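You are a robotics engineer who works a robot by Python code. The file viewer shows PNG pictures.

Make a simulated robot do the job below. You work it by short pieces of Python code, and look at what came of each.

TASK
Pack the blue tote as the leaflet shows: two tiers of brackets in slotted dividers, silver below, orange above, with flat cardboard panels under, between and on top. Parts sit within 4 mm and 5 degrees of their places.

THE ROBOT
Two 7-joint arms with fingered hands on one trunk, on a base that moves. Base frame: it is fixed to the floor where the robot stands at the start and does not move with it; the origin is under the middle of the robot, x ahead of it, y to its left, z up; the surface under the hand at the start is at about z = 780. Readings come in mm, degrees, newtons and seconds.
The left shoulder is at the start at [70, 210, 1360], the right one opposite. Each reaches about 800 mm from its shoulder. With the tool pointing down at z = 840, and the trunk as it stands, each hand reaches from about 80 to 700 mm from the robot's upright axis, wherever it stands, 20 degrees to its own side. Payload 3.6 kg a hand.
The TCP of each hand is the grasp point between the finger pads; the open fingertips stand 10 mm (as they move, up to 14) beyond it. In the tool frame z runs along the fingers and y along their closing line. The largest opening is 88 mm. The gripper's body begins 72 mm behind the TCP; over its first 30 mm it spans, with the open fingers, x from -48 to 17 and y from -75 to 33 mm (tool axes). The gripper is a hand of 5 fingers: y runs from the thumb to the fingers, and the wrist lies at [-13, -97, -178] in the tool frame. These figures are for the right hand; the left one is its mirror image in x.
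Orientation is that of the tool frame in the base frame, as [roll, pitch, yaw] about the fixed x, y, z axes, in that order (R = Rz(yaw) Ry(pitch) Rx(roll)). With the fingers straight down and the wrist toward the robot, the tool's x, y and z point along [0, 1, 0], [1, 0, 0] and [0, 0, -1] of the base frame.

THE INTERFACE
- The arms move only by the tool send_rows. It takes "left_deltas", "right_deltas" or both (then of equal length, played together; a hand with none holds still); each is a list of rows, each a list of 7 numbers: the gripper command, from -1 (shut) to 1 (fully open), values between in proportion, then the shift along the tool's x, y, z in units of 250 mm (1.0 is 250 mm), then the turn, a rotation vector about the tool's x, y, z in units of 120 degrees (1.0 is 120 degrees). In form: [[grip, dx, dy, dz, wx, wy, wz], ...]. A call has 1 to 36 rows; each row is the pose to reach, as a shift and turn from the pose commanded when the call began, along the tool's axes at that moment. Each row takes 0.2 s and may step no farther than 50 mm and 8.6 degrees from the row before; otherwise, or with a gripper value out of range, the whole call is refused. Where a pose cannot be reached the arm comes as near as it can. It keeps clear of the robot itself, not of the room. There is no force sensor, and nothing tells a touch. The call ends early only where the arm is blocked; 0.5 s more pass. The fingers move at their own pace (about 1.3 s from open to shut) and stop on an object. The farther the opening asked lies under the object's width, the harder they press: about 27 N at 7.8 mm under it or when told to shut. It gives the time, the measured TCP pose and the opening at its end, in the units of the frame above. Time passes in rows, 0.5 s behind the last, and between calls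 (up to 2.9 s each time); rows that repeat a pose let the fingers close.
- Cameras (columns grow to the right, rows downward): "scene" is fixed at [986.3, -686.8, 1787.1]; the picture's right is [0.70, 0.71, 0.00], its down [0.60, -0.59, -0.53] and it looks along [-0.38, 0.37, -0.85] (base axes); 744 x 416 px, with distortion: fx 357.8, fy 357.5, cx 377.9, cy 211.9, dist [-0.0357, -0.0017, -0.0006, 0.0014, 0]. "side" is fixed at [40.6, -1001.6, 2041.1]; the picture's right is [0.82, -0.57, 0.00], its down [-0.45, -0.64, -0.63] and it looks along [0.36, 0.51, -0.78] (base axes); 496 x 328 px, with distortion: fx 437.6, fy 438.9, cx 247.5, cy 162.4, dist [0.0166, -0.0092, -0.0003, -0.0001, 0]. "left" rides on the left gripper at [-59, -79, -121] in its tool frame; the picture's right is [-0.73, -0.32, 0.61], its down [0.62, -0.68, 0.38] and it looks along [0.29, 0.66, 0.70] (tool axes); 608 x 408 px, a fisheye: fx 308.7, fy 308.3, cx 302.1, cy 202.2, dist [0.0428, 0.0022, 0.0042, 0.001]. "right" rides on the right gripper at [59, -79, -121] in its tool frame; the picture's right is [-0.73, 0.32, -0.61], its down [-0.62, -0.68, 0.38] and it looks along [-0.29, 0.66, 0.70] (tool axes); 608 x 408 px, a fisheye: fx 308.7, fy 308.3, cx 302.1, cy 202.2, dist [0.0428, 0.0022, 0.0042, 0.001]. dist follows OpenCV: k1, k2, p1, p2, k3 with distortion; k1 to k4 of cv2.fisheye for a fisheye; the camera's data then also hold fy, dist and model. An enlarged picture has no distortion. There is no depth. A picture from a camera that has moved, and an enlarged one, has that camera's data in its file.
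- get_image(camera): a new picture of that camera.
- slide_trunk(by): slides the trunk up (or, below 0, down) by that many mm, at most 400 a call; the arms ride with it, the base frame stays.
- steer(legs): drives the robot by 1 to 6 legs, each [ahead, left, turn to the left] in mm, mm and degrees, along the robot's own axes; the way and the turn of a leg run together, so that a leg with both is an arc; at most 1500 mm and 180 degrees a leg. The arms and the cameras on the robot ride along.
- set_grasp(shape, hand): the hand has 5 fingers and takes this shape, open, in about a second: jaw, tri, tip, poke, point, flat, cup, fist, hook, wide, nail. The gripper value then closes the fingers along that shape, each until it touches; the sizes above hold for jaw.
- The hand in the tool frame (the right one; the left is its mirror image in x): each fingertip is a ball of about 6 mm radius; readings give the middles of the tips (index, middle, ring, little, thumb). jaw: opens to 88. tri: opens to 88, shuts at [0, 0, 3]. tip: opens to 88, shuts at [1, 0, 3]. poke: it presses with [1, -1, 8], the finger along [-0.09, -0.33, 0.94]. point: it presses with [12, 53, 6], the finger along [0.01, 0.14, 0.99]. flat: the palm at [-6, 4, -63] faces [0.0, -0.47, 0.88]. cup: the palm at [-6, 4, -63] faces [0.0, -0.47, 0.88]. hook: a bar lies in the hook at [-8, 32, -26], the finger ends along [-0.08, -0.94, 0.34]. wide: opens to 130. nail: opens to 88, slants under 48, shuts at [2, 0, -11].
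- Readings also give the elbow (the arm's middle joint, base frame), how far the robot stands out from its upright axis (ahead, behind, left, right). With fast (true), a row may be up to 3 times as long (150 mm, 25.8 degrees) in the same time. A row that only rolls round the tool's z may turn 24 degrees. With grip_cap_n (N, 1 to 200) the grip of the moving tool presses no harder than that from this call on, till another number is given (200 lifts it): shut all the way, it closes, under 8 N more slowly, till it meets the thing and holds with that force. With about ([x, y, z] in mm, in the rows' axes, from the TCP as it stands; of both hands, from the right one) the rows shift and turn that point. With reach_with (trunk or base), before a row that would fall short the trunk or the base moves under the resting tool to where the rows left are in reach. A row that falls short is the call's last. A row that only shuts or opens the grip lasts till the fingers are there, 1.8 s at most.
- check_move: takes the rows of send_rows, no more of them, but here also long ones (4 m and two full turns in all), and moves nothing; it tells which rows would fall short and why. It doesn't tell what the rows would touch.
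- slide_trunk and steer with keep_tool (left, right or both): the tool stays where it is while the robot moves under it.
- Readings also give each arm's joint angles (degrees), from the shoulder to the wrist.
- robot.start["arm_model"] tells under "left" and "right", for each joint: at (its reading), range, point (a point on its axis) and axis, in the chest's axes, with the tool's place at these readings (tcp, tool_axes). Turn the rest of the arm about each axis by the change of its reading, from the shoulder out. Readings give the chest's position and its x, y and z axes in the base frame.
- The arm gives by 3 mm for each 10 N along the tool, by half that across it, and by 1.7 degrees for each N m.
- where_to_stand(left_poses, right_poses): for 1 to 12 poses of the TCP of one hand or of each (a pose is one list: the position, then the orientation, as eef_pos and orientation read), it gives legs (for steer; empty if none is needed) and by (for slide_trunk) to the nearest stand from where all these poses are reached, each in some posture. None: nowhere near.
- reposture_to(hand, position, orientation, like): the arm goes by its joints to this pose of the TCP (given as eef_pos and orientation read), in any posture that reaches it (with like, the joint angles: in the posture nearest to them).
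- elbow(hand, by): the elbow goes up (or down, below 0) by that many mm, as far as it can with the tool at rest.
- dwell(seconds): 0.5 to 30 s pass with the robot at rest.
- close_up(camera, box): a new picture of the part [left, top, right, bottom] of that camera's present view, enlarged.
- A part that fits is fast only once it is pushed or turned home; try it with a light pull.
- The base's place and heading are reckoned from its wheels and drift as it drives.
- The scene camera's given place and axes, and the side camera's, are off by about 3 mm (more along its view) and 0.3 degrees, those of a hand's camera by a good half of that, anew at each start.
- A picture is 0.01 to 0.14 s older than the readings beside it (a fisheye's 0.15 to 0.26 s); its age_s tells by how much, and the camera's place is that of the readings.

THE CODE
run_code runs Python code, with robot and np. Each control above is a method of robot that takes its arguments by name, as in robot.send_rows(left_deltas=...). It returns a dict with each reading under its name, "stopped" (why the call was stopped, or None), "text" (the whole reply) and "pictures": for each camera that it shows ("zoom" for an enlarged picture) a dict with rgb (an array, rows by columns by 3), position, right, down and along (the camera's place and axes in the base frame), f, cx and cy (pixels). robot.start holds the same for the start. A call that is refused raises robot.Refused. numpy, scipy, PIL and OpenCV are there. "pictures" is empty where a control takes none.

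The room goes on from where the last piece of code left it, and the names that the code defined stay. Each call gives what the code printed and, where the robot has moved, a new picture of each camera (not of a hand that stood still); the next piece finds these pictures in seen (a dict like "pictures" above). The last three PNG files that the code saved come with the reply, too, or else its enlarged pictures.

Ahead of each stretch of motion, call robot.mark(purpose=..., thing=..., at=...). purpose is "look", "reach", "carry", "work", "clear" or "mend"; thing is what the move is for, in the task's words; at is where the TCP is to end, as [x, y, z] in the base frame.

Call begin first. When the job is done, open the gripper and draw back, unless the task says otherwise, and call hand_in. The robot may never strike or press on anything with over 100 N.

Request:
begin()

```text
The code runs in /workdir/runs/start0.
t: 0.0
left_eef_pos: [510.0, 111.0, 1126.1]
left_orientation: [-179.9, 0.0, 90.0]
left_width: 87.5
left_shape: jaw
left_fingertips: [[-4.7, 49.0, 1.3], [9.1, 50.0, 2.9], [22.5, 50.2, -0.9], [35.8, 48.0, -16.1], [0.0, -50.1, 1.5]]
left_joint angles: [77.7, 43.1, -86.9, 118.7, 43.4, -81.0, 78.4]
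left_elbow: [309.5, 401.0, 1309.5]
right_eef_pos: [427.6, -376.5, 1044.7]
right_orientation: [-179.9, 0.0, 90.1]
right_width: 87.6
right_shape: jaw
right_fingertips: [[4.4, 48.6, 2.5], [-9.1, 50.5, 3.0], [-22.8, 49.7, 0.0], [-36.0, 48.2, -14.9], [-0.3, -49.8, 0.4]]
right_joint angles: [-27.3, 87.6, 0.9, 121.9, 42.4, -41.4, 53.0]
right_elbow: [88.9, -519.3, 1335.2]
trunk travel left (down, up): [-896.0, 44.0]
robot x, y, heading: [-2.5, -0.6, 0.0]
stands out: [573.0, 267.0, 460.0, 584.0]
chest position: [3.9, 0.1, 1360.3]
chest axes: [[1.0, 0.0, -0.0022], [0.0, 1.0, 0.0008], [0.0022, -0.0008, 1.0]]
at 0 s; pictures: scene, right, left, side
```

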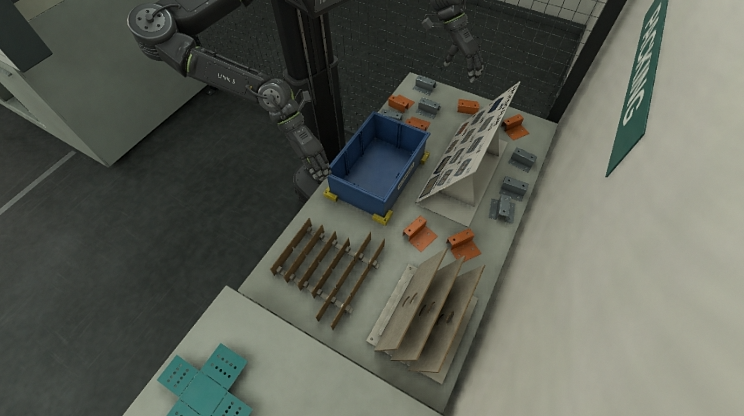

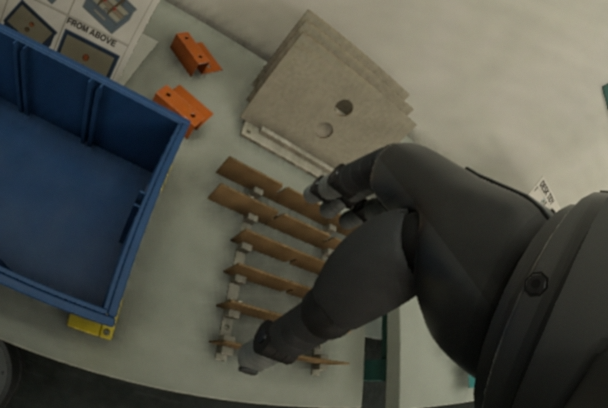

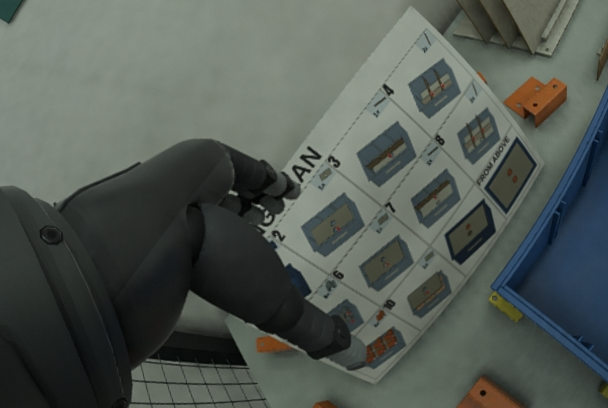

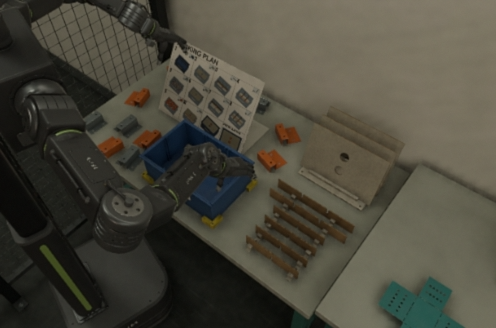

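```python
import numpy as np, cv2
from PIL import Image
print(robot.start.keys())
print(robot.start['arm_model'])
def save(p,name):
    Image.fromarray(np.asarray(p['rgb']).astype(np.uint8)).save(name)
r=robot.close_up(camera='side',box=[150,30,280,160]); print(r.keys()); z=r['pictures']['zoom']; print({k:(v if k!='rgb' else v.shape) for k,v in z.items()}); save(z,'a.png')
r=robot.close_up(camera='left',box=[290,20,550,220]); save(r['pictures']['zoom'],'b.png')
r=robot.close_up(camera='left',box=[260,180,520,390]); save(r['pictures']['zoom'],'c.png')
print(r['text'])
```

```text
dict_keys(['stopped', 'text', 't', 'left_eef_pos', 'left_orientation', 'left_width', 'left_shape', 'left_fingertips', 'left_joint angles', 'left_elbow', 'right_eef_pos', 'right_orientation', 'right_width', 'right_shape', 'right_fingertips', 'right_joint angles', 'right_elbow', 'trunk travel left (down, up)', 'robot x, y, heading', 'stands out', 'chest position', 'chest axes', 'pictures', 'arm_model'])
{'left': {'at': [77.71, 43.12, -86.87, 118.71, 43.4, -80.97, 78.44], 'range': [[-66.0, 170.0], [-23.0, 147.0], [-147.0, 147.0], [2.0, 144.0], [-164.0, 164.0], [-81.0, 81.0], [-172.0, 172.0]], 'point': [[67.0, 143.5, 0.2], [67.0, 211.4, 0.1], [132.6, 274.3, -14.1], [305.6, 399.8, -49.8], [356.9, 316.9, -55.4], [406.8, 125.3, -56.3], [440.1, 125.3, -100.2]], 'axis': [[0.0, -1.0, 0.0008], [0.2106, 0.0008, 0.9776], [-0.7136, -0.6833, 0.1543], [-0.1738, -0.0407, -0.9839], [-0.2524, 0.9676, 0.0045], [-0.7803, -0.2008, -0.5922], [-0.6047, 0.0007, 0.7965]], 'slides': [False, False, False, False, False, False, False], 'tcp': [504.4, 112.5, -233.8], 'tool_axes': [[0.0001, 1.0, -0.0008], [1.0, -0.0001, 0.0036], [0.0036, -0.0008, -1.0]]}, 'right': {'at': [-27.34, 87.64, 0.88, 121.91, 42.36, -41.38, 52.98], 'range':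 [[-66.0, 170.0], [-23.0, 147.0], [-147.0, 147.0], [2.0, 144.0], [-164.0, 164.0], [-81.0, 81.0], [-172.0, 172.0]], 'point': [[67.0, -141.2, 0.4], [67.0, -209.2, 0.5], [65.2, -301.1, -2.8], [87.3, -515.7, -23.4], [172.4, -491.3, -64.5], [325.0, -386.8, -135.3], [358.3, -386.9, -179.1]], 'axis': [[0.0, -1.0, 0.0008], [-0.8893, 0.0004, 0.4573], [-0.0189, -0.9992, -0.0358], [0.4432, -0.0405, 0.8955], [0.7707, 0.5274, -0.3576], [0.6359, -0.6017, 0.4832], [0.6045, -0.0009, -0.7966]], 'slides': [False, False, False, False, False, False, False], 'tcp': [422.5, -374.4, -312.8], 'tool_axes': [[0.0001, 1.0, -0.001], [1.0, -0.0001, 0.0033], [0.0033, -0.001, -1.0]]}}
dict_keys(['stopped', 'text', '2.51 times; it has an f, cx and cy of its own', 'pictures'])
{'position': array([   40.6, -1001.6,  2041.1]), 'right': array([ 0.821 , -0.5709,  0.    ]), 'down': array([-0.4455, -0.6406, -0.6254]), 'along': array([ 0.3571,  0.5135, -0.7803]), 'f': 1096.4, 'cx': 329.3, 'cy': 330.1, 'age_s': 0.114, 'rgb': (324, 496, 3)}
1.78 times; it has an f, cx and cy of its own
at 0 s; pictures: a.png, b.png, c.png
```

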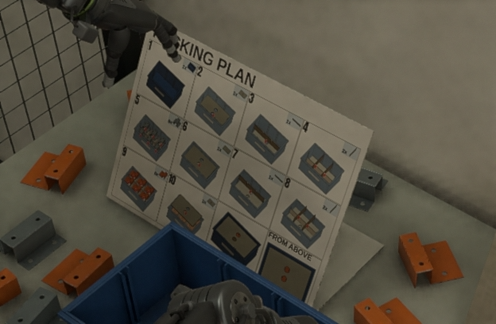

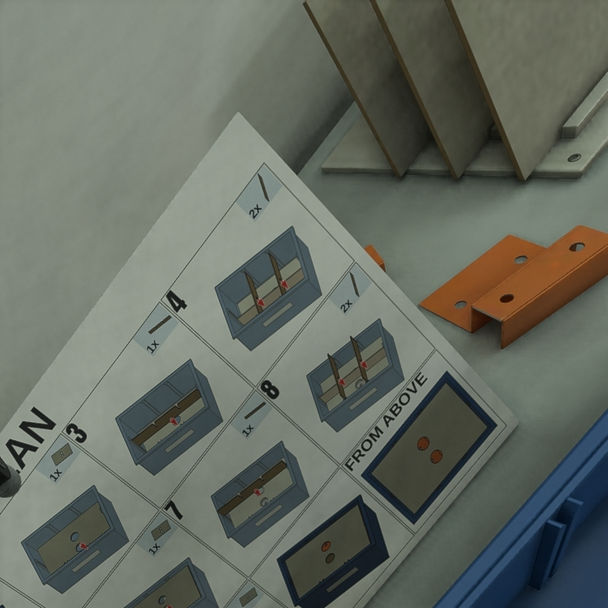

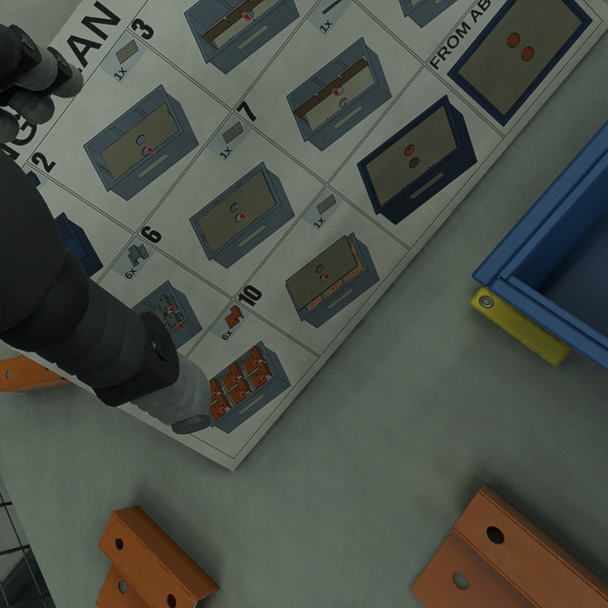

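```python
def zoom(cam,box,name=None):
    r=robot.close_up(camera=cam,box=[int(b) for b in box]); z=r['pictures']['zoom']
    if name: save(z,name)
    return z
zs=[zoom('side',b) for b in [[178,68,214,104],[165,90,201,126],[160,103,196,139]]]
for i,z in enumerate(zs): print(z['rgb'].shape); save(z,f'{i}.png')
```

```text
(324, 496, 3)
(324, 496, 3)
(324, 496, 3)
at 0 s; pictures: 0.png, 1.png, 2.png
```

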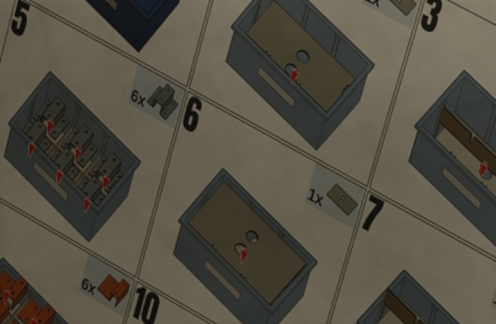

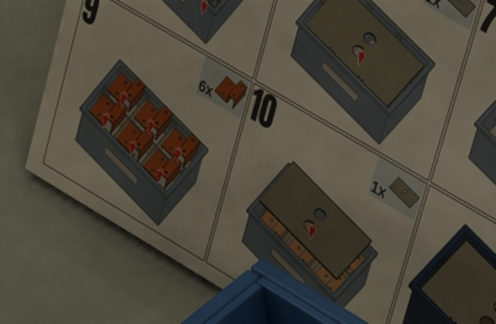

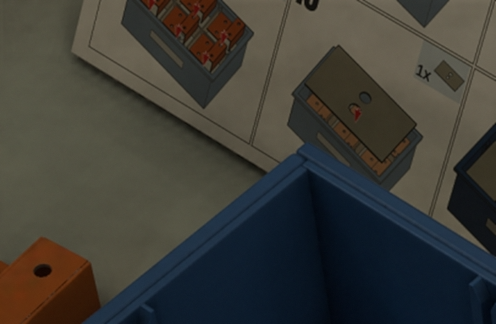

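```python
zs=[zoom('left',b) for b in [[350,110,430,190],[400,50,480,130],[340,310,420,390]]]
for i,z in enumerate(zs): print(z['rgb'].shape); save(z,f'{i}.png')
```

```text
(608, 608, 3)
(608, 608, 3)
(608, 608, 3)
at 0 s; pictures: 0.png, 1.png, 2.png
```

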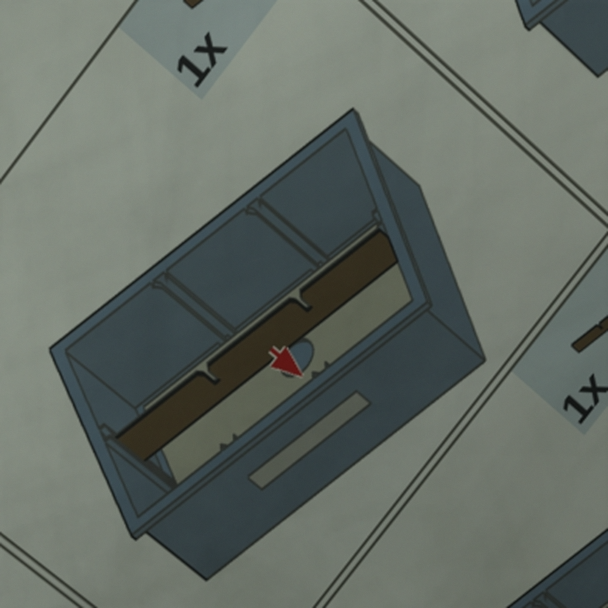

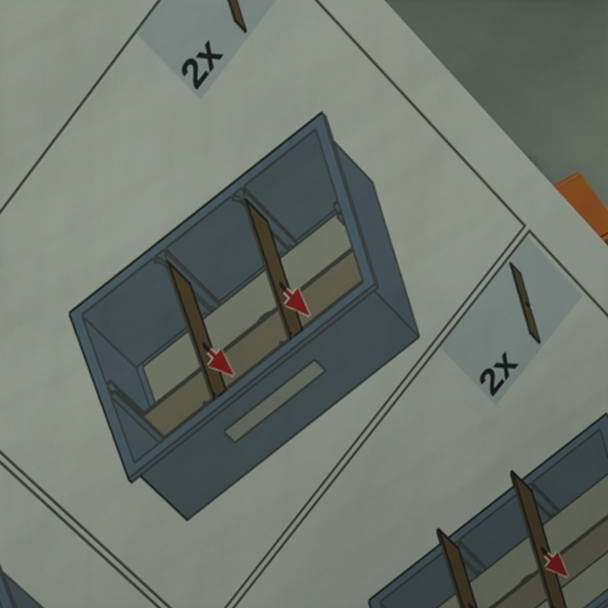

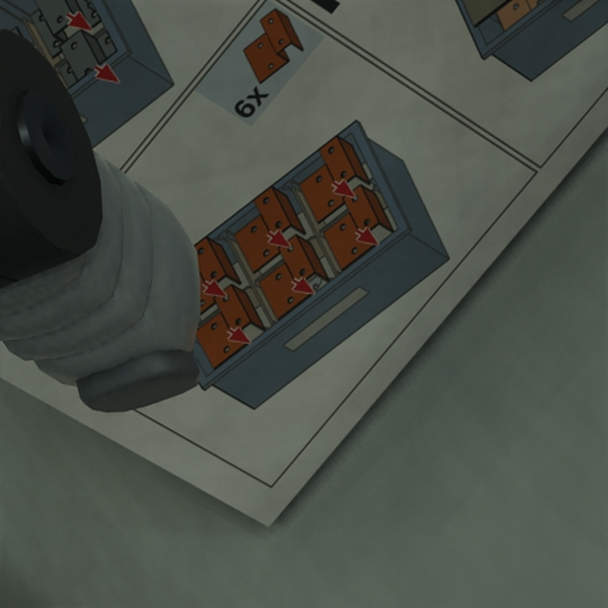

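```python
zs=[zoom('side',[162,73,192,103]),zoom('left',[310,275,380,345]),zoom('left',[475,135,545,215])]
for i,z in enumerate(zs): print(z['rgb'].shape,z['f']); save(z,f'{i}.png')
```

```text
(324, 496, 3) 4749.4
(608, 608, 3) 2268.1
(608, 608, 3) 1678.0
at 0 s; pictures: 0.png, 1.png, 2.png
```

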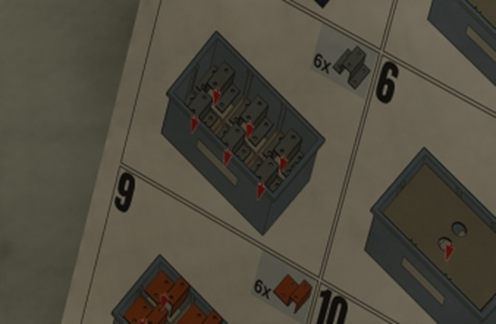

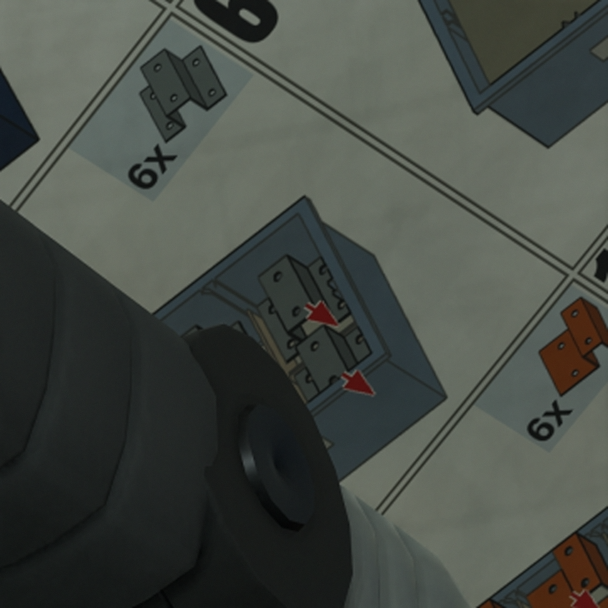

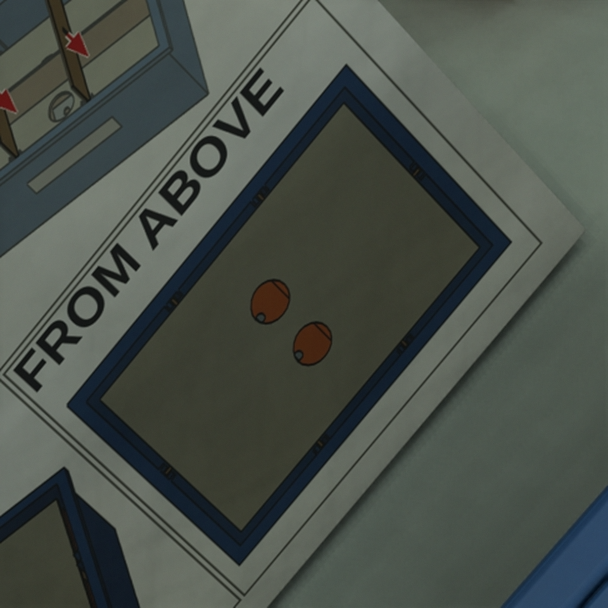

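```python
zs=[zoom('scene',[310,100,440,230]),zoom('scene',[260,205,400,335]),zoom('scene',[355,235,505,390])]
for i,z in enumerate(zs): print(z['rgb'].shape,z['f']); save(z,f'{i}.png')
```

```text
(417, 744, 3) 1141.3
(417, 744, 3) 1135.2
(417, 744, 3) 946.1
at 0 s; pictures: 0.png, 1.png, 2.png
```

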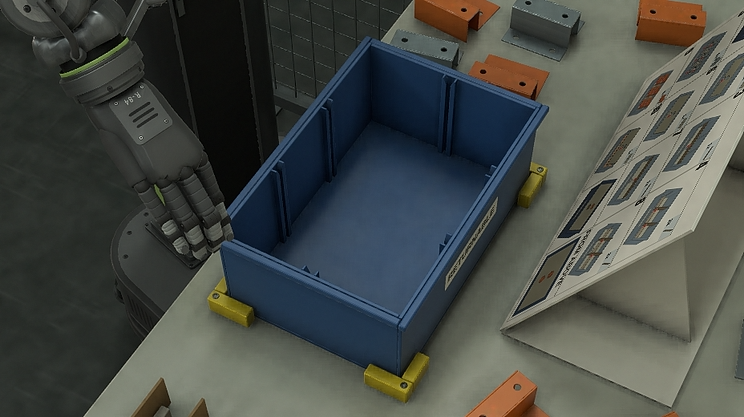

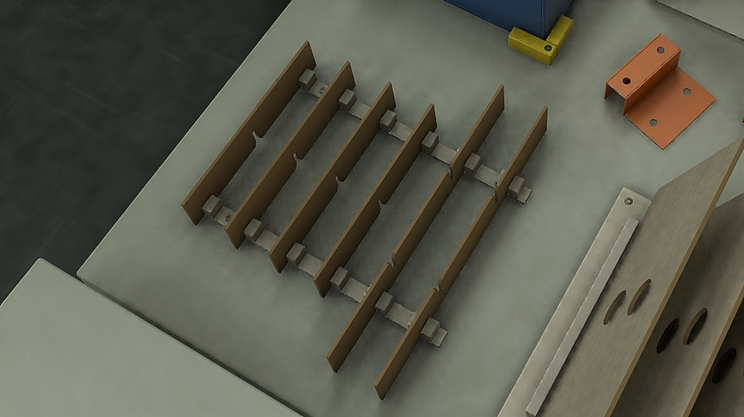

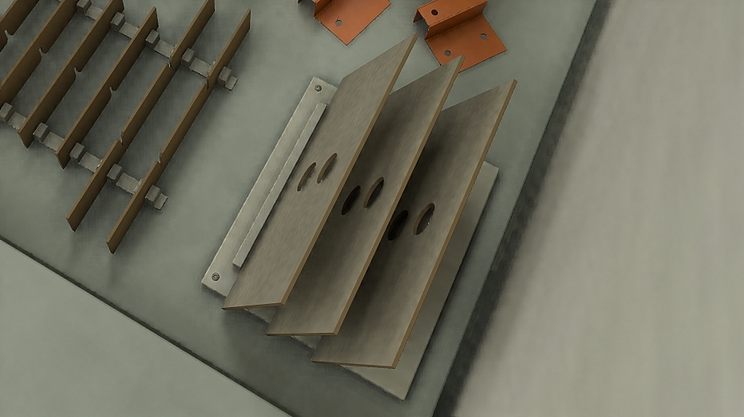

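```python
zs=[zoom('side',[235,170,365,290]),zoom('side',[290,100,410,215]),zoom('right',[190,140,370,390])]
for i,z in enumerate(zs): print(z['rgb'].shape,z['f']); save(z,f'{i}.png')
```

```text
(324, 496, 3) 1187.4
(324, 496, 3) 1237.8
(608, 608, 3) 655.8
at 0 s; pictures: 0.png, 1.png, 2.png
```

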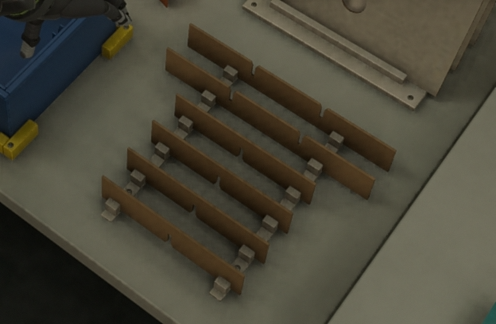

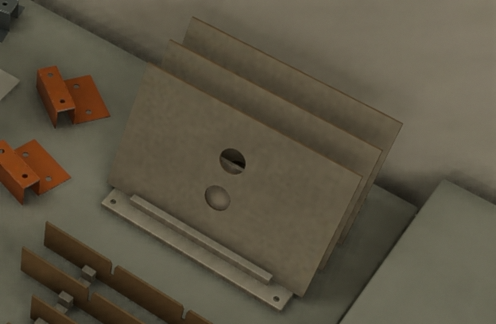

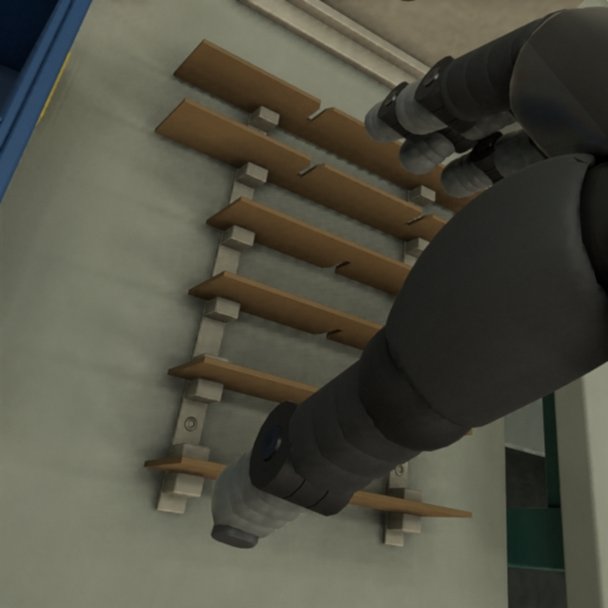

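```python
zs=[zoom('scene',[370,65,490,140]),zoom('scene',[470,105,560,230]),zoom('right',[230,0,430,180])]
for i,z in enumerate(zs): print(z['rgb'].shape,z['f']); save(z,f'{i}.png')
```

```text
(417, 744, 3) 1956.5
(417, 744, 3) 1179.3
(608, 608, 3) 783.4
at 0 s; pictures: 0.png, 1.png, 2.png
```

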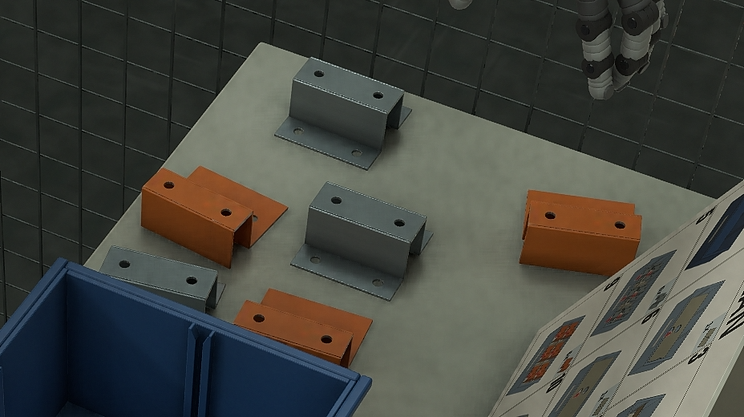

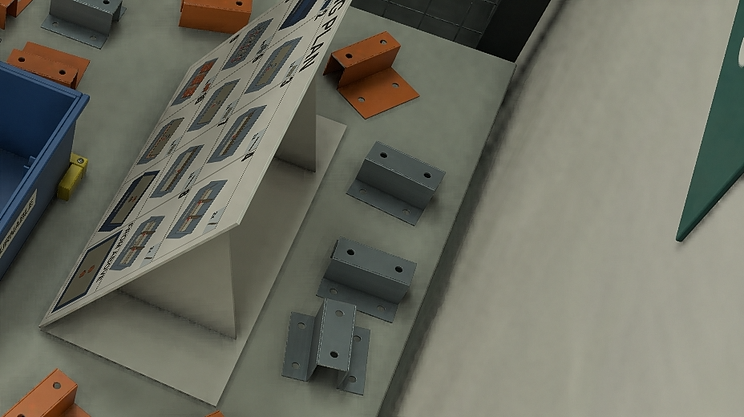

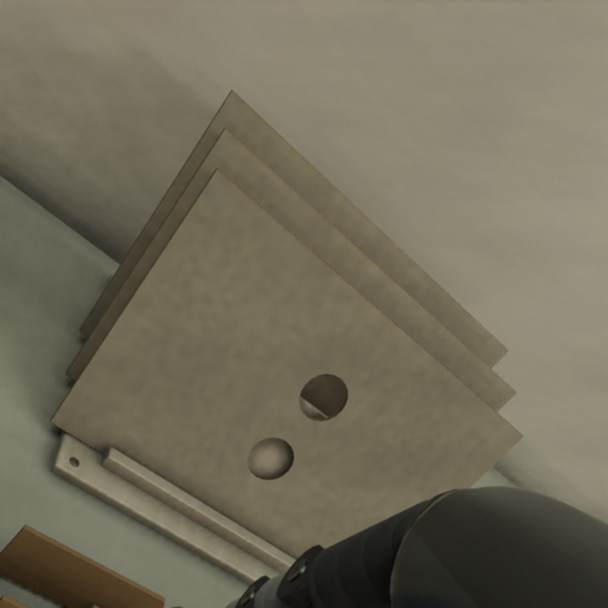

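```python
import time, os, pickle
from scipy.spatial.transform import Rotation as Rot
from scipy.optimize import least_squares
np.set_printoptions(precision=2,suppress=True,linewidth=160)
for k,p in robot.start['pictures'].items(): print(k,{a:(b if a!='rgb' else b.shape) for a,b in p.items()})
t=time.time(); z=zoom('left',[310,275,380,345]); print(time.time()-t,{a:(b if a!='rgb' else b.shape) for a,b in z.items()})
t=time.time(); z=zoom('scene',[310,100,434,169]); print(time.time()-t,{a:(b if a!='rgb' else b.shape) for a,b in z.items()})
print([m for m in dir(robot) if not m.startswith('_')])
import scipy; print(cv2.__version__,scipy.__version__, os.cpu_count())
```

```text
scene {'position': array([ 986.3, -686.8, 1787.1]), 'right': array([0.7 , 0.71, 0.  ]), 'down': array([ 0.6 , -0.59, -0.53]), 'along': array([-0.38,  0.37, -0.85]), 'f': 357.8, 'cx': 377.9, 'cy': 211.9, 'fy': 357.5, 'dist': array([-0.04, -0.  , -0.  ,  0.  ,  0.  ]), 'model': 'radial', 'age_s': 0.086, 'rgb': (416, 744, 3)}
right {'position': array([ 348.4, -317.6, 1164.1]), 'right': array([ 0.32, -0.73,  0.61]), 'down': array([-0.68, -0.62, -0.38]), 'along': array([ 0.66, -0.29, -0.7 ]), 'f': 308.7, 'cx': 302.1, 'cy': 202.2, 'fy': 308.3, 'dist': array([0.04, 0.  , 0.  , 0.  ]), 'model': 'fisheye', 'age_s': 0.174, 'rgb': (408, 608, 3)}
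left {'position': array([ 431.8,   51.3, 1244.1]), 'right': array([-0.32, -0.73, -0.61]), 'down': array([-0.68,  0.62, -0.38]), 'along': array([ 0.66,  0.29, -0.7 ]), 'f': 308.7, 'cx': 302.1, 'cy': 202.2, 'fy': 308.3, 'dist': array([0.04, 0.  , 0.  , 0.  ]), 'model': 'fisheye', 'age_s': 0.19, 'rgb': (408, 608, 3)}
side {'position': array([   40.6, -1001.6,  2041.1]), 'right': array([ 0.82, -0.57,  0.  ]), 'down': array([-0.45, -0.64, -0.63]), 'along': array([ 0.36,  0.51, -0.78]), 'f': 437.6, 'cx': 247.5, 'cy': 162.4, 'fy': 438.9, 'dist': array([ 0.02, -0.01, -0.  , -0.  ,  0.  ]), 'model': 'radial', 'age_s': 0.114, 'rgb': (328, 496, 3)}
1.91987943649292 {'position': array([ 431.8,   51.3, 1244.1]), 'right': array([-0.32, -0.73, -0.61]), 'down': array([-0.68,  0.62, -0.38]), 'along': array([ 0.66,  0.29, -0.7 ]), 'f': 2268.1, 'cx': -37.2, 'cy': -540.3, 'age_s': 0.19, 'rgb': (608, 608, 3)}
1.3386669158935547 {'position': array([ 986.3, -686.8, 1787.1]), 'right': array([0.7 , 0.71, 0.  ]), 'down': array([ 0.6 , -0.59, -0.53]), 'along': array([-0.38,  0.37, -0.85]), 'f': 2137.3, 'cx': 408.1, 'cy': 672.7, 'age_s': 0.086, 'rgb': (417, 744, 3)}
['Refused', 'start']
4.12.0 1.16.1 2
at 0 s; pictures: 023_zoom.png, 024_zoom.png
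```

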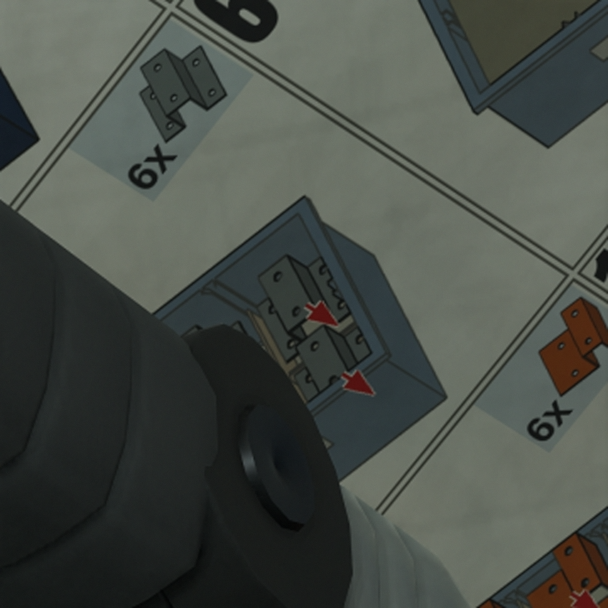

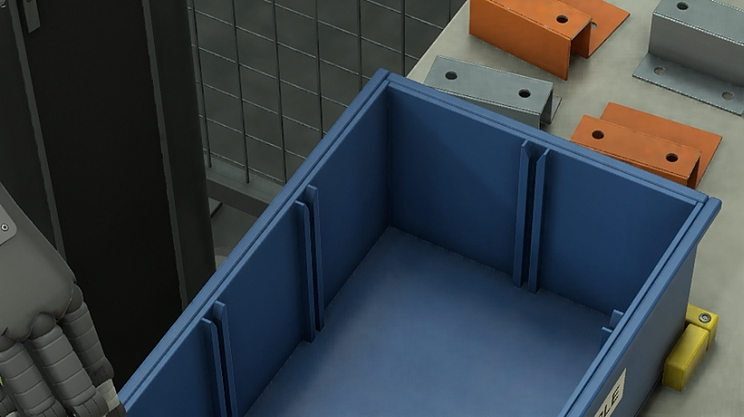

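```python
lib = r'''
import numpy as np, cv2, time, pickle
from PIL import Image
from scipy.spatial.transform import Rotation as Rot
from scipy.optimize import least_squares
def A(*a): return np.array(a,float)
def unit(v): v=np.asarray(v,float); return v/np.linalg.norm(v)
def camR(p): return np.stack([p['right'],p['down'],p['along']],1).astype(float)
def ray(p,u,v):
    d=camR(p)@A((u-p['cx'])/p['f'],(v-p['cy'])/p['f'],1.0); return unit(d)
def proj(p,X):
    X=np.asarray(X,float); c=(X-p['position'])@camR(p)
    return np.stack([p['cx']+p['f']*c[...,0]/c[...,2],p['cy']+p['f']*c[...,1]/c[...,2]],-1)
def onz(p,u,v,z):
    d=ray(p,u,v); return p['position']+d*(z-p['position'][2])/d[2]
def onplane(p,u,v,P,n):
    d=ray(p,u,v); return p['position']+d*(np.dot(np.asarray(P)-p['position'],n)/np.dot(d,n))
def tri(*obs):
    M=np.zeros((3,3)); b=np.zeros(3)
    for p,u,v in obs:
        d=ray(p,u,v); Q=np.eye(3)-np.outer(d,d); M+=Q; b+=Q@p['position']
    X=np.linalg.solve(M,b)
    res=[float(np.linalg.norm(np.cross(X-p['position'],ray(p,u,v)))) for p,u,v in obs]
    return X,np.round(res,1)
def stitch(zs,F=None,lim=None):
    if F is None: F=float(np.median([z['f'] for z in zs]))
    xs=[];ys=[]
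    for z in zs:
        h,w=z['rgb'].shape[:2]
        xs+=[(-z['cx'])/z['f'],(w-1-z['cx'])/z['f']]; ys+=[(-z['cy'])/z['f'],(h-1-z['cy'])/z['f']]
    x0,x1,y0,y1=min(xs),max(xs),min(ys),max(ys)
    W=int((x1-x0)*F)+1;H=int((y1-y0)*F)+1; cx=-x0*F; cy=-y0*F
    acc=np.zeros((H,W,3),np.float32); wt=np.zeros((H,W),np.float32)
    for z in zs:
        h,w=z['rgb'].shape[:2]; s=F/z['f']
        M=np.array([[s,0,cx-s*z['cx']],[0,s,cy-s*z['cy']]])
        wy=np.minimum(np.arange(h)+1,h-np.arange(h)); wx=np.minimum(np.arange(w)+1,w-np.arange(w))
        m=(np.minimum(wy[:,None],wx[None,:]).clip(0,30)**2).astype(np.float32)*min(1.0,(1/s))**4
        mm=cv2.warpAffine(m,M,(W,H)); im=cv2.warpAffine(z['rgb'].astype(np.float32),M,(W,H),flags=cv2.INTER_CUBIC,borderMode=cv2.BORDER_REPLICATE)
        acc+=im*mm[...,None]; wt+=mm
    out=(acc/np.maximum(wt,1e-6)[...,None]).clip(0,255).astype(np.uint8)
    z=zs[0]
    return dict(rgb=out,position=np.array(z['position'],float),right=np.array(z['right']),down=np.array(z['down']),along=np.array(z['along']),f=F,cx=cx,cy=cy)
def crop(p,u,v,w,h=None,s=2,gamma=0.7,pts=None,segs=None,grid=True):
    h=h or w
    u0=int(round(u-w/2)); v0=int(round(v-h/2))
    M=np.array([[s,0,-s*u0+(s-1)/2],[0,s,-s*v0+(s-1)/2]],float)
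    im=cv2.warpAffine(p['rgb'],M,(int(w*s),int(h*s)),flags=cv2.INTER_CUBIC)
    im=(255*(im/255.0)**gamma).astype(np.uint8).copy()
    f=lambda q:(int(round((M[0,0]*q[0]+M[0,2])*16)),int(round((M[1,1]*q[1]+M[1,2])*16)))
    if segs is not None:
        for sg in segs:
            a,b=proj(p,sg[0]),proj(p,sg[1]); col=sg[2] if len(sg)>2 else (255,0,0)
            if max(abs(a).max(),abs(b).max())<2e4: cv2.line(im,f(a),f(b),col,1,cv2.LINE_AA,4)
    if pts is not None:
        for q in pts:
            q=np.asarray(q,float); q=proj(p,q) if len(q)==3 else q
            if abs(q).max()<2e4: cv2.circle(im,f(q),3*16,(0,255,0),1,cv2.LINE_AA,4)
    if grid:
        st=[x for x in (5,10,20,25,50,100,200,500) if x*s>=48][0]
        for x in range((u0//st+1)*st,u0+int(w),st):
            X=int(M[0,0]*x+M[0,2]); cv2.line(im,(X,0),(X,7),(255,255,0),1); cv2.putText(im,str(x),(X-14,18),0,0.35,(255,255,0),1,cv2.LINE_AA)
            for y in range((v0//st+1)*st,v0+int(h),st):
                Y=int(M[1,1]*y+M[1,2]); im[max(Y-1,0):Y+1,max(X-1,0):X+1]=(255,255,0)
        for y in range((v0//st+1)*st,v0+int(h),st):
            Y=int(M[1,1]*y+M[1,2]); cv2.line(im,(0,Y),(7,Y),(255,255,0),1); cv2.putText(im,str(y),(9,Y+4),0,0.35,(255,255,0),1,cv2.LINE_AA)
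    return im
def sv(im,name): Image.fromarray(im).save(name)
def sheet(ims,cols):
    h=max(i.shape[0] for i in ims); w=max(i.shape[1] for i in ims); rows=(len(ims)+cols-1)//cols
    o=np.zeros((rows*(h+4),cols*(w+4),3),np.uint8)
    for k,i in enumerate(ims): r,c=divmod(k,cols); o[r*(h+4):r*(h+4)+i.shape[0],c*(w+4):c*(w+4)+i.shape[1]]=i
    return o
'''
open('lib.py','w').write(lib); exec(lib)
def tiles(cam,box,tw,th):
    x0,y0,x1,y1=box; nx=max(1,int(np.ceil((x1-x0-tw)/(tw*0.9)))+1); ny=max(1,int(np.ceil((y1-y0-th)/(th*0.9)))+1)
    return [zoom(cam,[x,y,x+tw,y+th]) for y in np.linspace(y0,y1-th,ny).round() for x in np.linspace(x0,x1-tw,nx).round()]
t=time.time()
S0=stitch(tiles('scene',[255,62,565,395],124,69)); print(S0['rgb'].shape,time.time()-t)
D0=stitch(tiles('side',[75,35,410,295],84,54)); print(D0['rgb'].shape,time.time()-t)
sv(crop(S0,S0['rgb'].shape[1]/2,S0['rgb'].shape[0]/2,S0['rgb'].shape[1],S0['rgb'].shape[0],s=0.6),'0.png')
sv(crop(D0,D0['rgb'].shape[1]/2,D0['rgb'].shape[0]/2,D0['rgb'].shape[1],D0['rgb'].shape[0],s=0.6),'1.png')
```

```text
(2009, 1879, 3) 34.24729633331299
(1537, 1976, 3) 74.12980270385742
at 0 s; pictures: 0.png, 1.png
```

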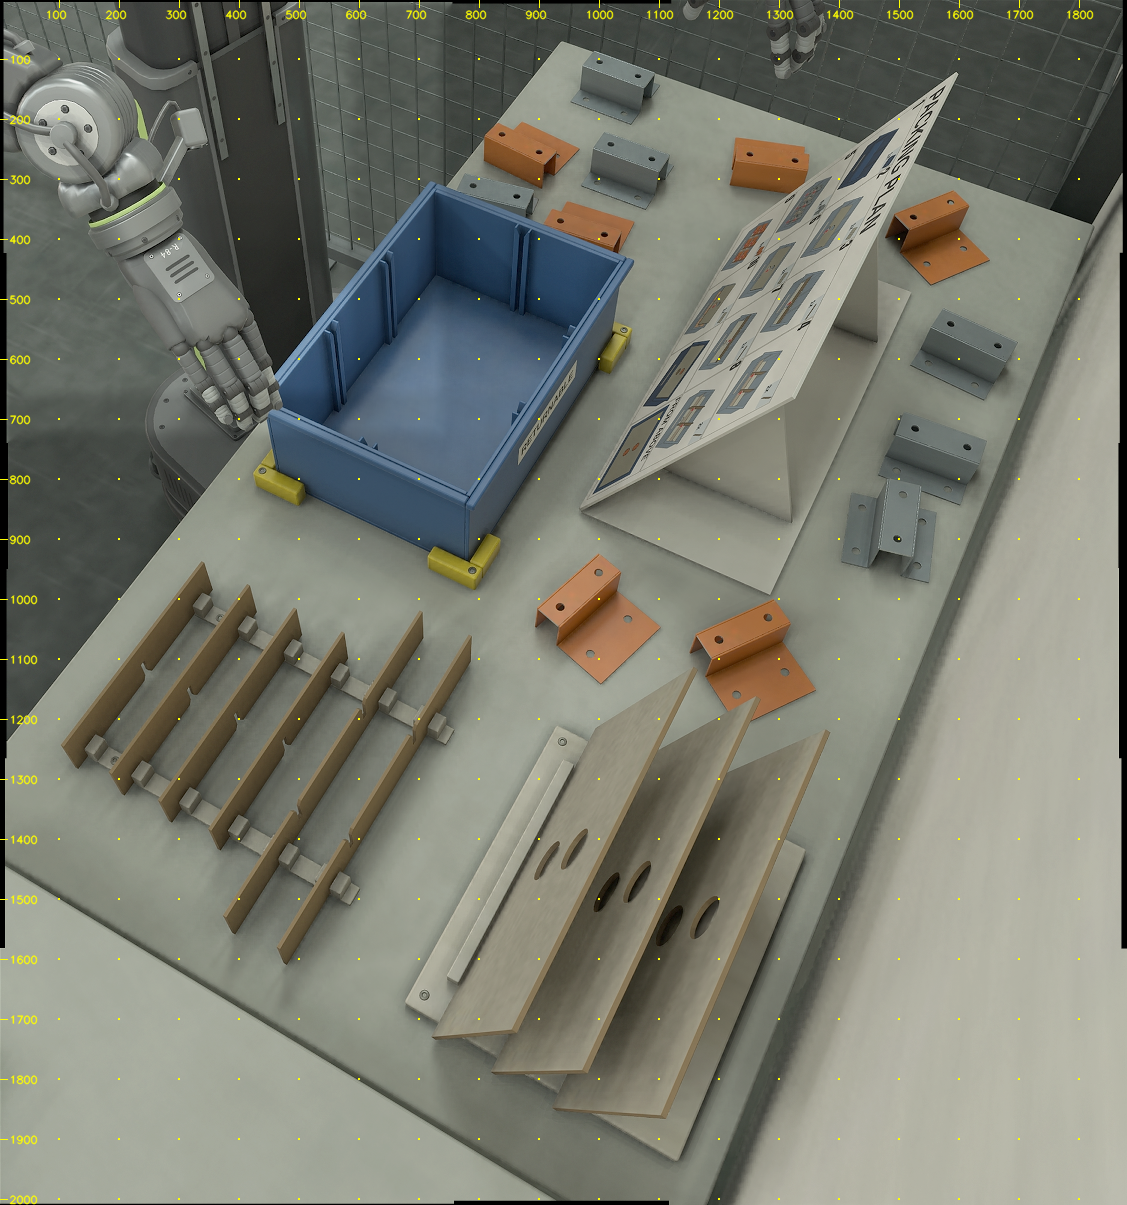

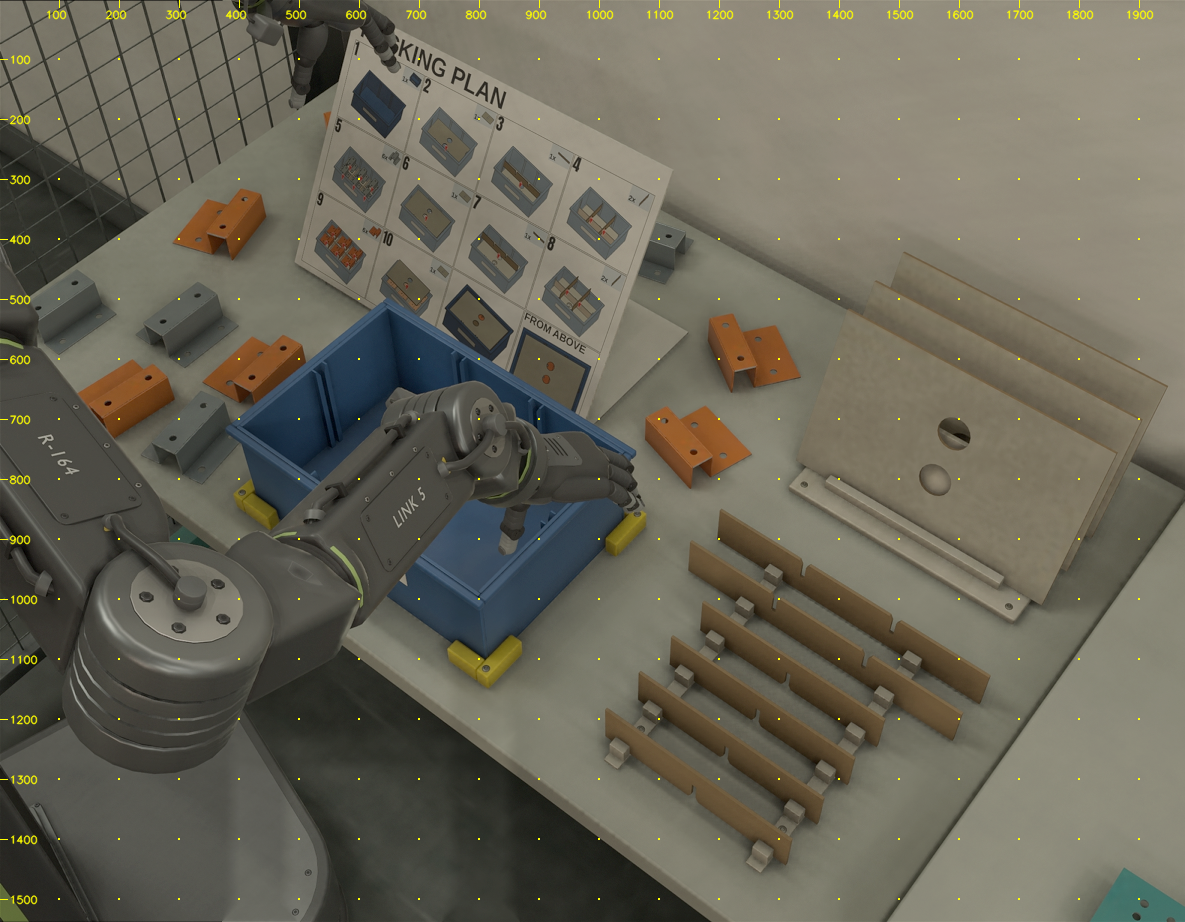

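```python
t=time.time()
zsR=tiles('right',[0,0,440,400],120,120); R0=stitch(zsR,F=900); print(R0['rgb'].shape,time.time()-t,[int(z['f']) for z in zsR])
zsL=tiles('left',[240,0,608,408],120,120); L0=stitch(zsL,F=900); print(L0['rgb'].shape,time.time()-t)
def full(p,name,w=1100,**k):
    H,W=p['rgb'].shape[:2]; sv(crop(p,W/2,H/2,W,H,s=w/max(W,H),**k),name)
full(R0,'0.png'); full(L0,'1.png')
```

```text
(2126, 2002, 3) 45.09684467315674 [619, 1027, 1217, 1141, 778, 1216, 1472, 1395, 784, 1222, 1477, 1401, 627, 1045, 1232, 1158]
(2214, 1767, 3) 88.22081518173218
at 0 s; pictures: 0.png, 1.png
```

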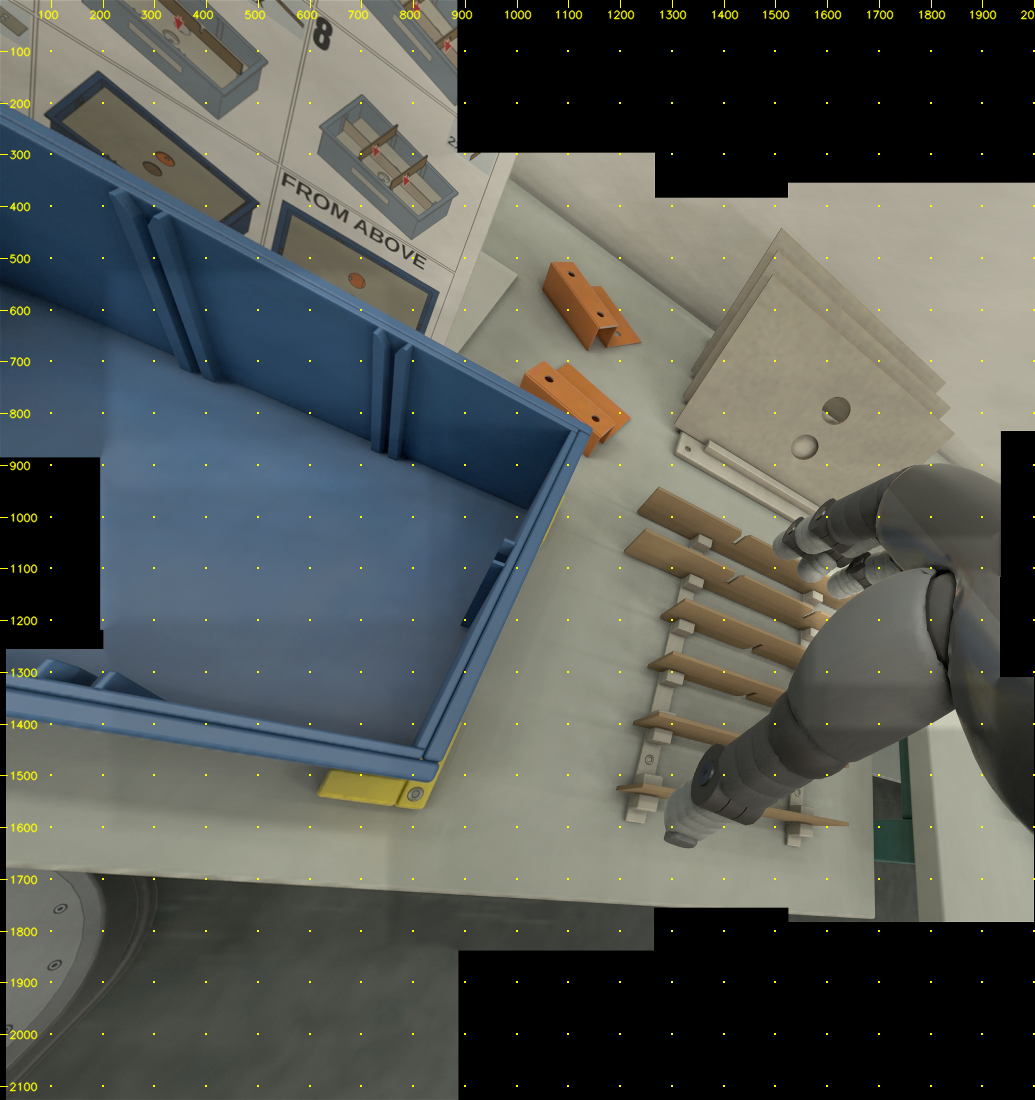

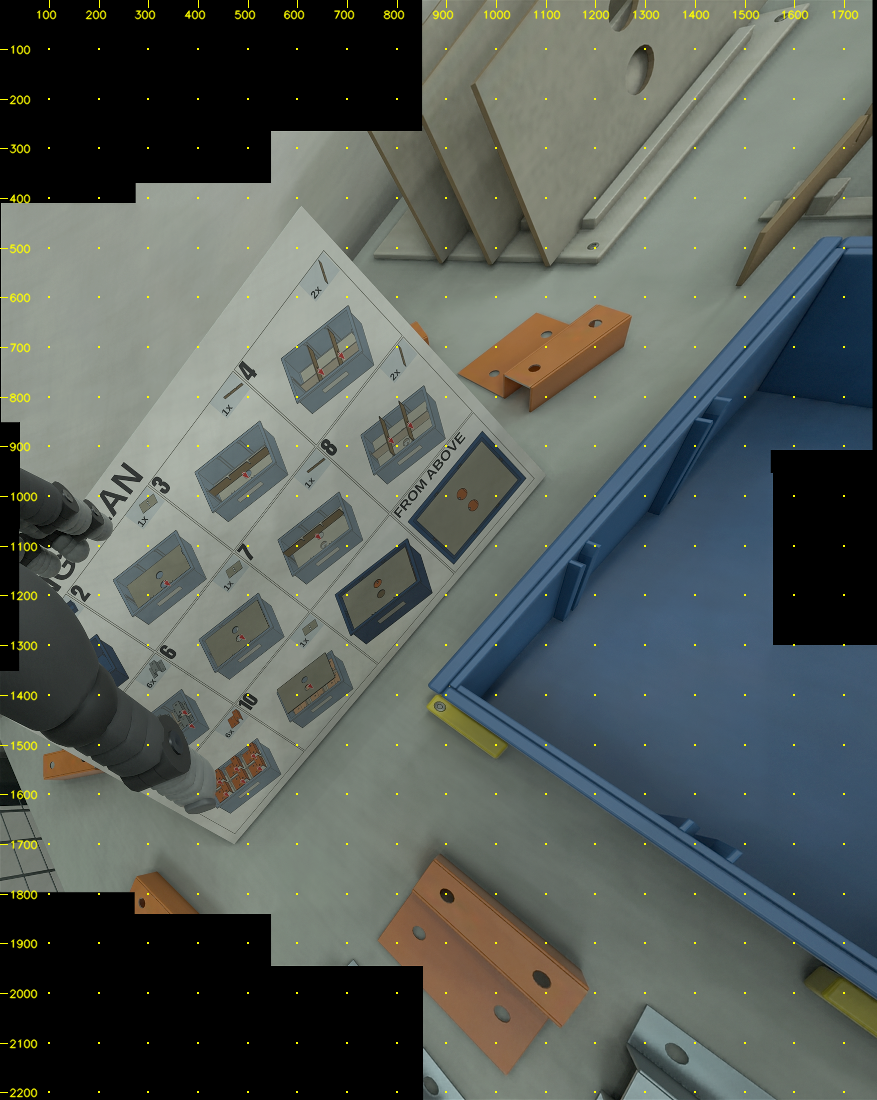

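```python
P={'S':S0,'D':D0,'R':R0,'L':L0}
F={
'ybNR':{'S':(438,785),'D':(811,1115),'R':(803,1535)},
'ybFR':{'S':(787,951),'D':(1062,858)},
'ybFL':{'S':(1041,551),'L':(886,1424)},
'prL':{'S':(938,1238),'D':(1340,808),'R':(1331,869),'L':(1196,497)},
'prR':{'S':(708,1660),'D':(1682,1012),'L':(1572,37)},
'oA1':{'S':(998,955),'D':(1108,697),'R':(1062,735),'L':(1077,742)},
'oA2':{'S':(934,1013),'D':(1156,755),'R':(1152,812),'L':(1202,652)},
'oB1':{'S':(1280,1030),'D':(1207,538),'R':(1105,531)},
'oB2':{'S':(1198,1066),'D':(1234,598),'R':(1161,608)},
'oC1':{'S':(934,369),'D':(421,630),'L':(1092,1972)},
'oC2':{'S':(1008,392),'D':(472,582),'L':(901,1804)},
'lfTR':{'S':(1325,665),'D':(1122,283),'L':(607,417)},
'lfBL':{'D':(494,440),'L':(472,1699)},
'drL':{'S':(367,1033),'D':(1070,1214),'R':(1255,1470)},
'drR':{'S':(191,1267),'D':(1305,1382)},
}
def fsheet(F,P,name,w=36,s=3,cols=9):
    ims=[]
    for n,o in F.items():
        for c,(u,v) in o.items():
            im=crop(P[c],u,v,w,s=s,grid=False,gamma=0.6); 
            u0=int(round(u-w/2)); v0=int(round(v-w/2)); X=int(round(s*(u-u0)+(s-1)/2)); Y=int(round(s*(v-v0)+(s-1)/2))
            cv2.line(im,(X-4,Y),(X+4,Y),(0,255,0),1); cv2.line(im,(X,Y-4),(X,Y+4),(0,255,0),1)
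            cv2.putText(im,f'{n} {c}',(2,11),0,0.4,(255,255,0),1,cv2.LINE_AA); ims.append(im)
    sv(sheet(ims,cols),name)
fsheet(F,P,'0.png')
for n,o in F.items(): print(n,tri(*[(P[c],*uv) for c,uv in o.items()]))
```

```text
ybNR (array([ 366.61, -329.45,  806.3 ]), array([5.8, 3.7, 2.6]))
ybFR (array([ 583.02, -263.34,  804.21]), array([4.3, 4.3]))
ybFL (array([491.13,  47.97, 811.22]), array([1.5, 1.5]))
prL (array([ 748.64, -323.73,  790.19]), array([5.7, 2.4, 4. , 0.5]))
prR (array([ 816.31, -548.37,  791.66]), array([4.7, 4.3, 0.8]))
oA1 (array([ 668.45, -192.06,  817.89]), array([5.2, 2.9, 5.5, 0.4]))
oA2 (array([ 667.87, -242.68,  816.72]), array([6.1, 2.6, 4.3, 0.7]))
oB1 (array([ 801.81, -119.9 ,  816.72]), array([4.7, 2.2, 5.4]))
oB2 (array([ 785.32, -167.99,  816.33]), array([5.9, 2.8, 3.9]))
oC1 (array([349.41, 103.04, 820.33]), array([4.8, 4.4, 1.1]))
oC2 (array([395.34, 121.79, 819.69]), array([5. , 4.3, 1.3]))
lfTR (array([ 744.07,  -93.14, 1046.18]), array([3.8, 2.3, 2. ]))
lfBL (array([478.94, 264.22, 778.85]), array([0.5, 0.5]))
drL (array([ 452.7 , -453.38,  787.46]), array([4.6, 3.5, 3.3]))
drR (array([ 497.21, -601.05,  787.22]), array([4.6, 4.6]))
at 0 s; pictures: 0.png
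```

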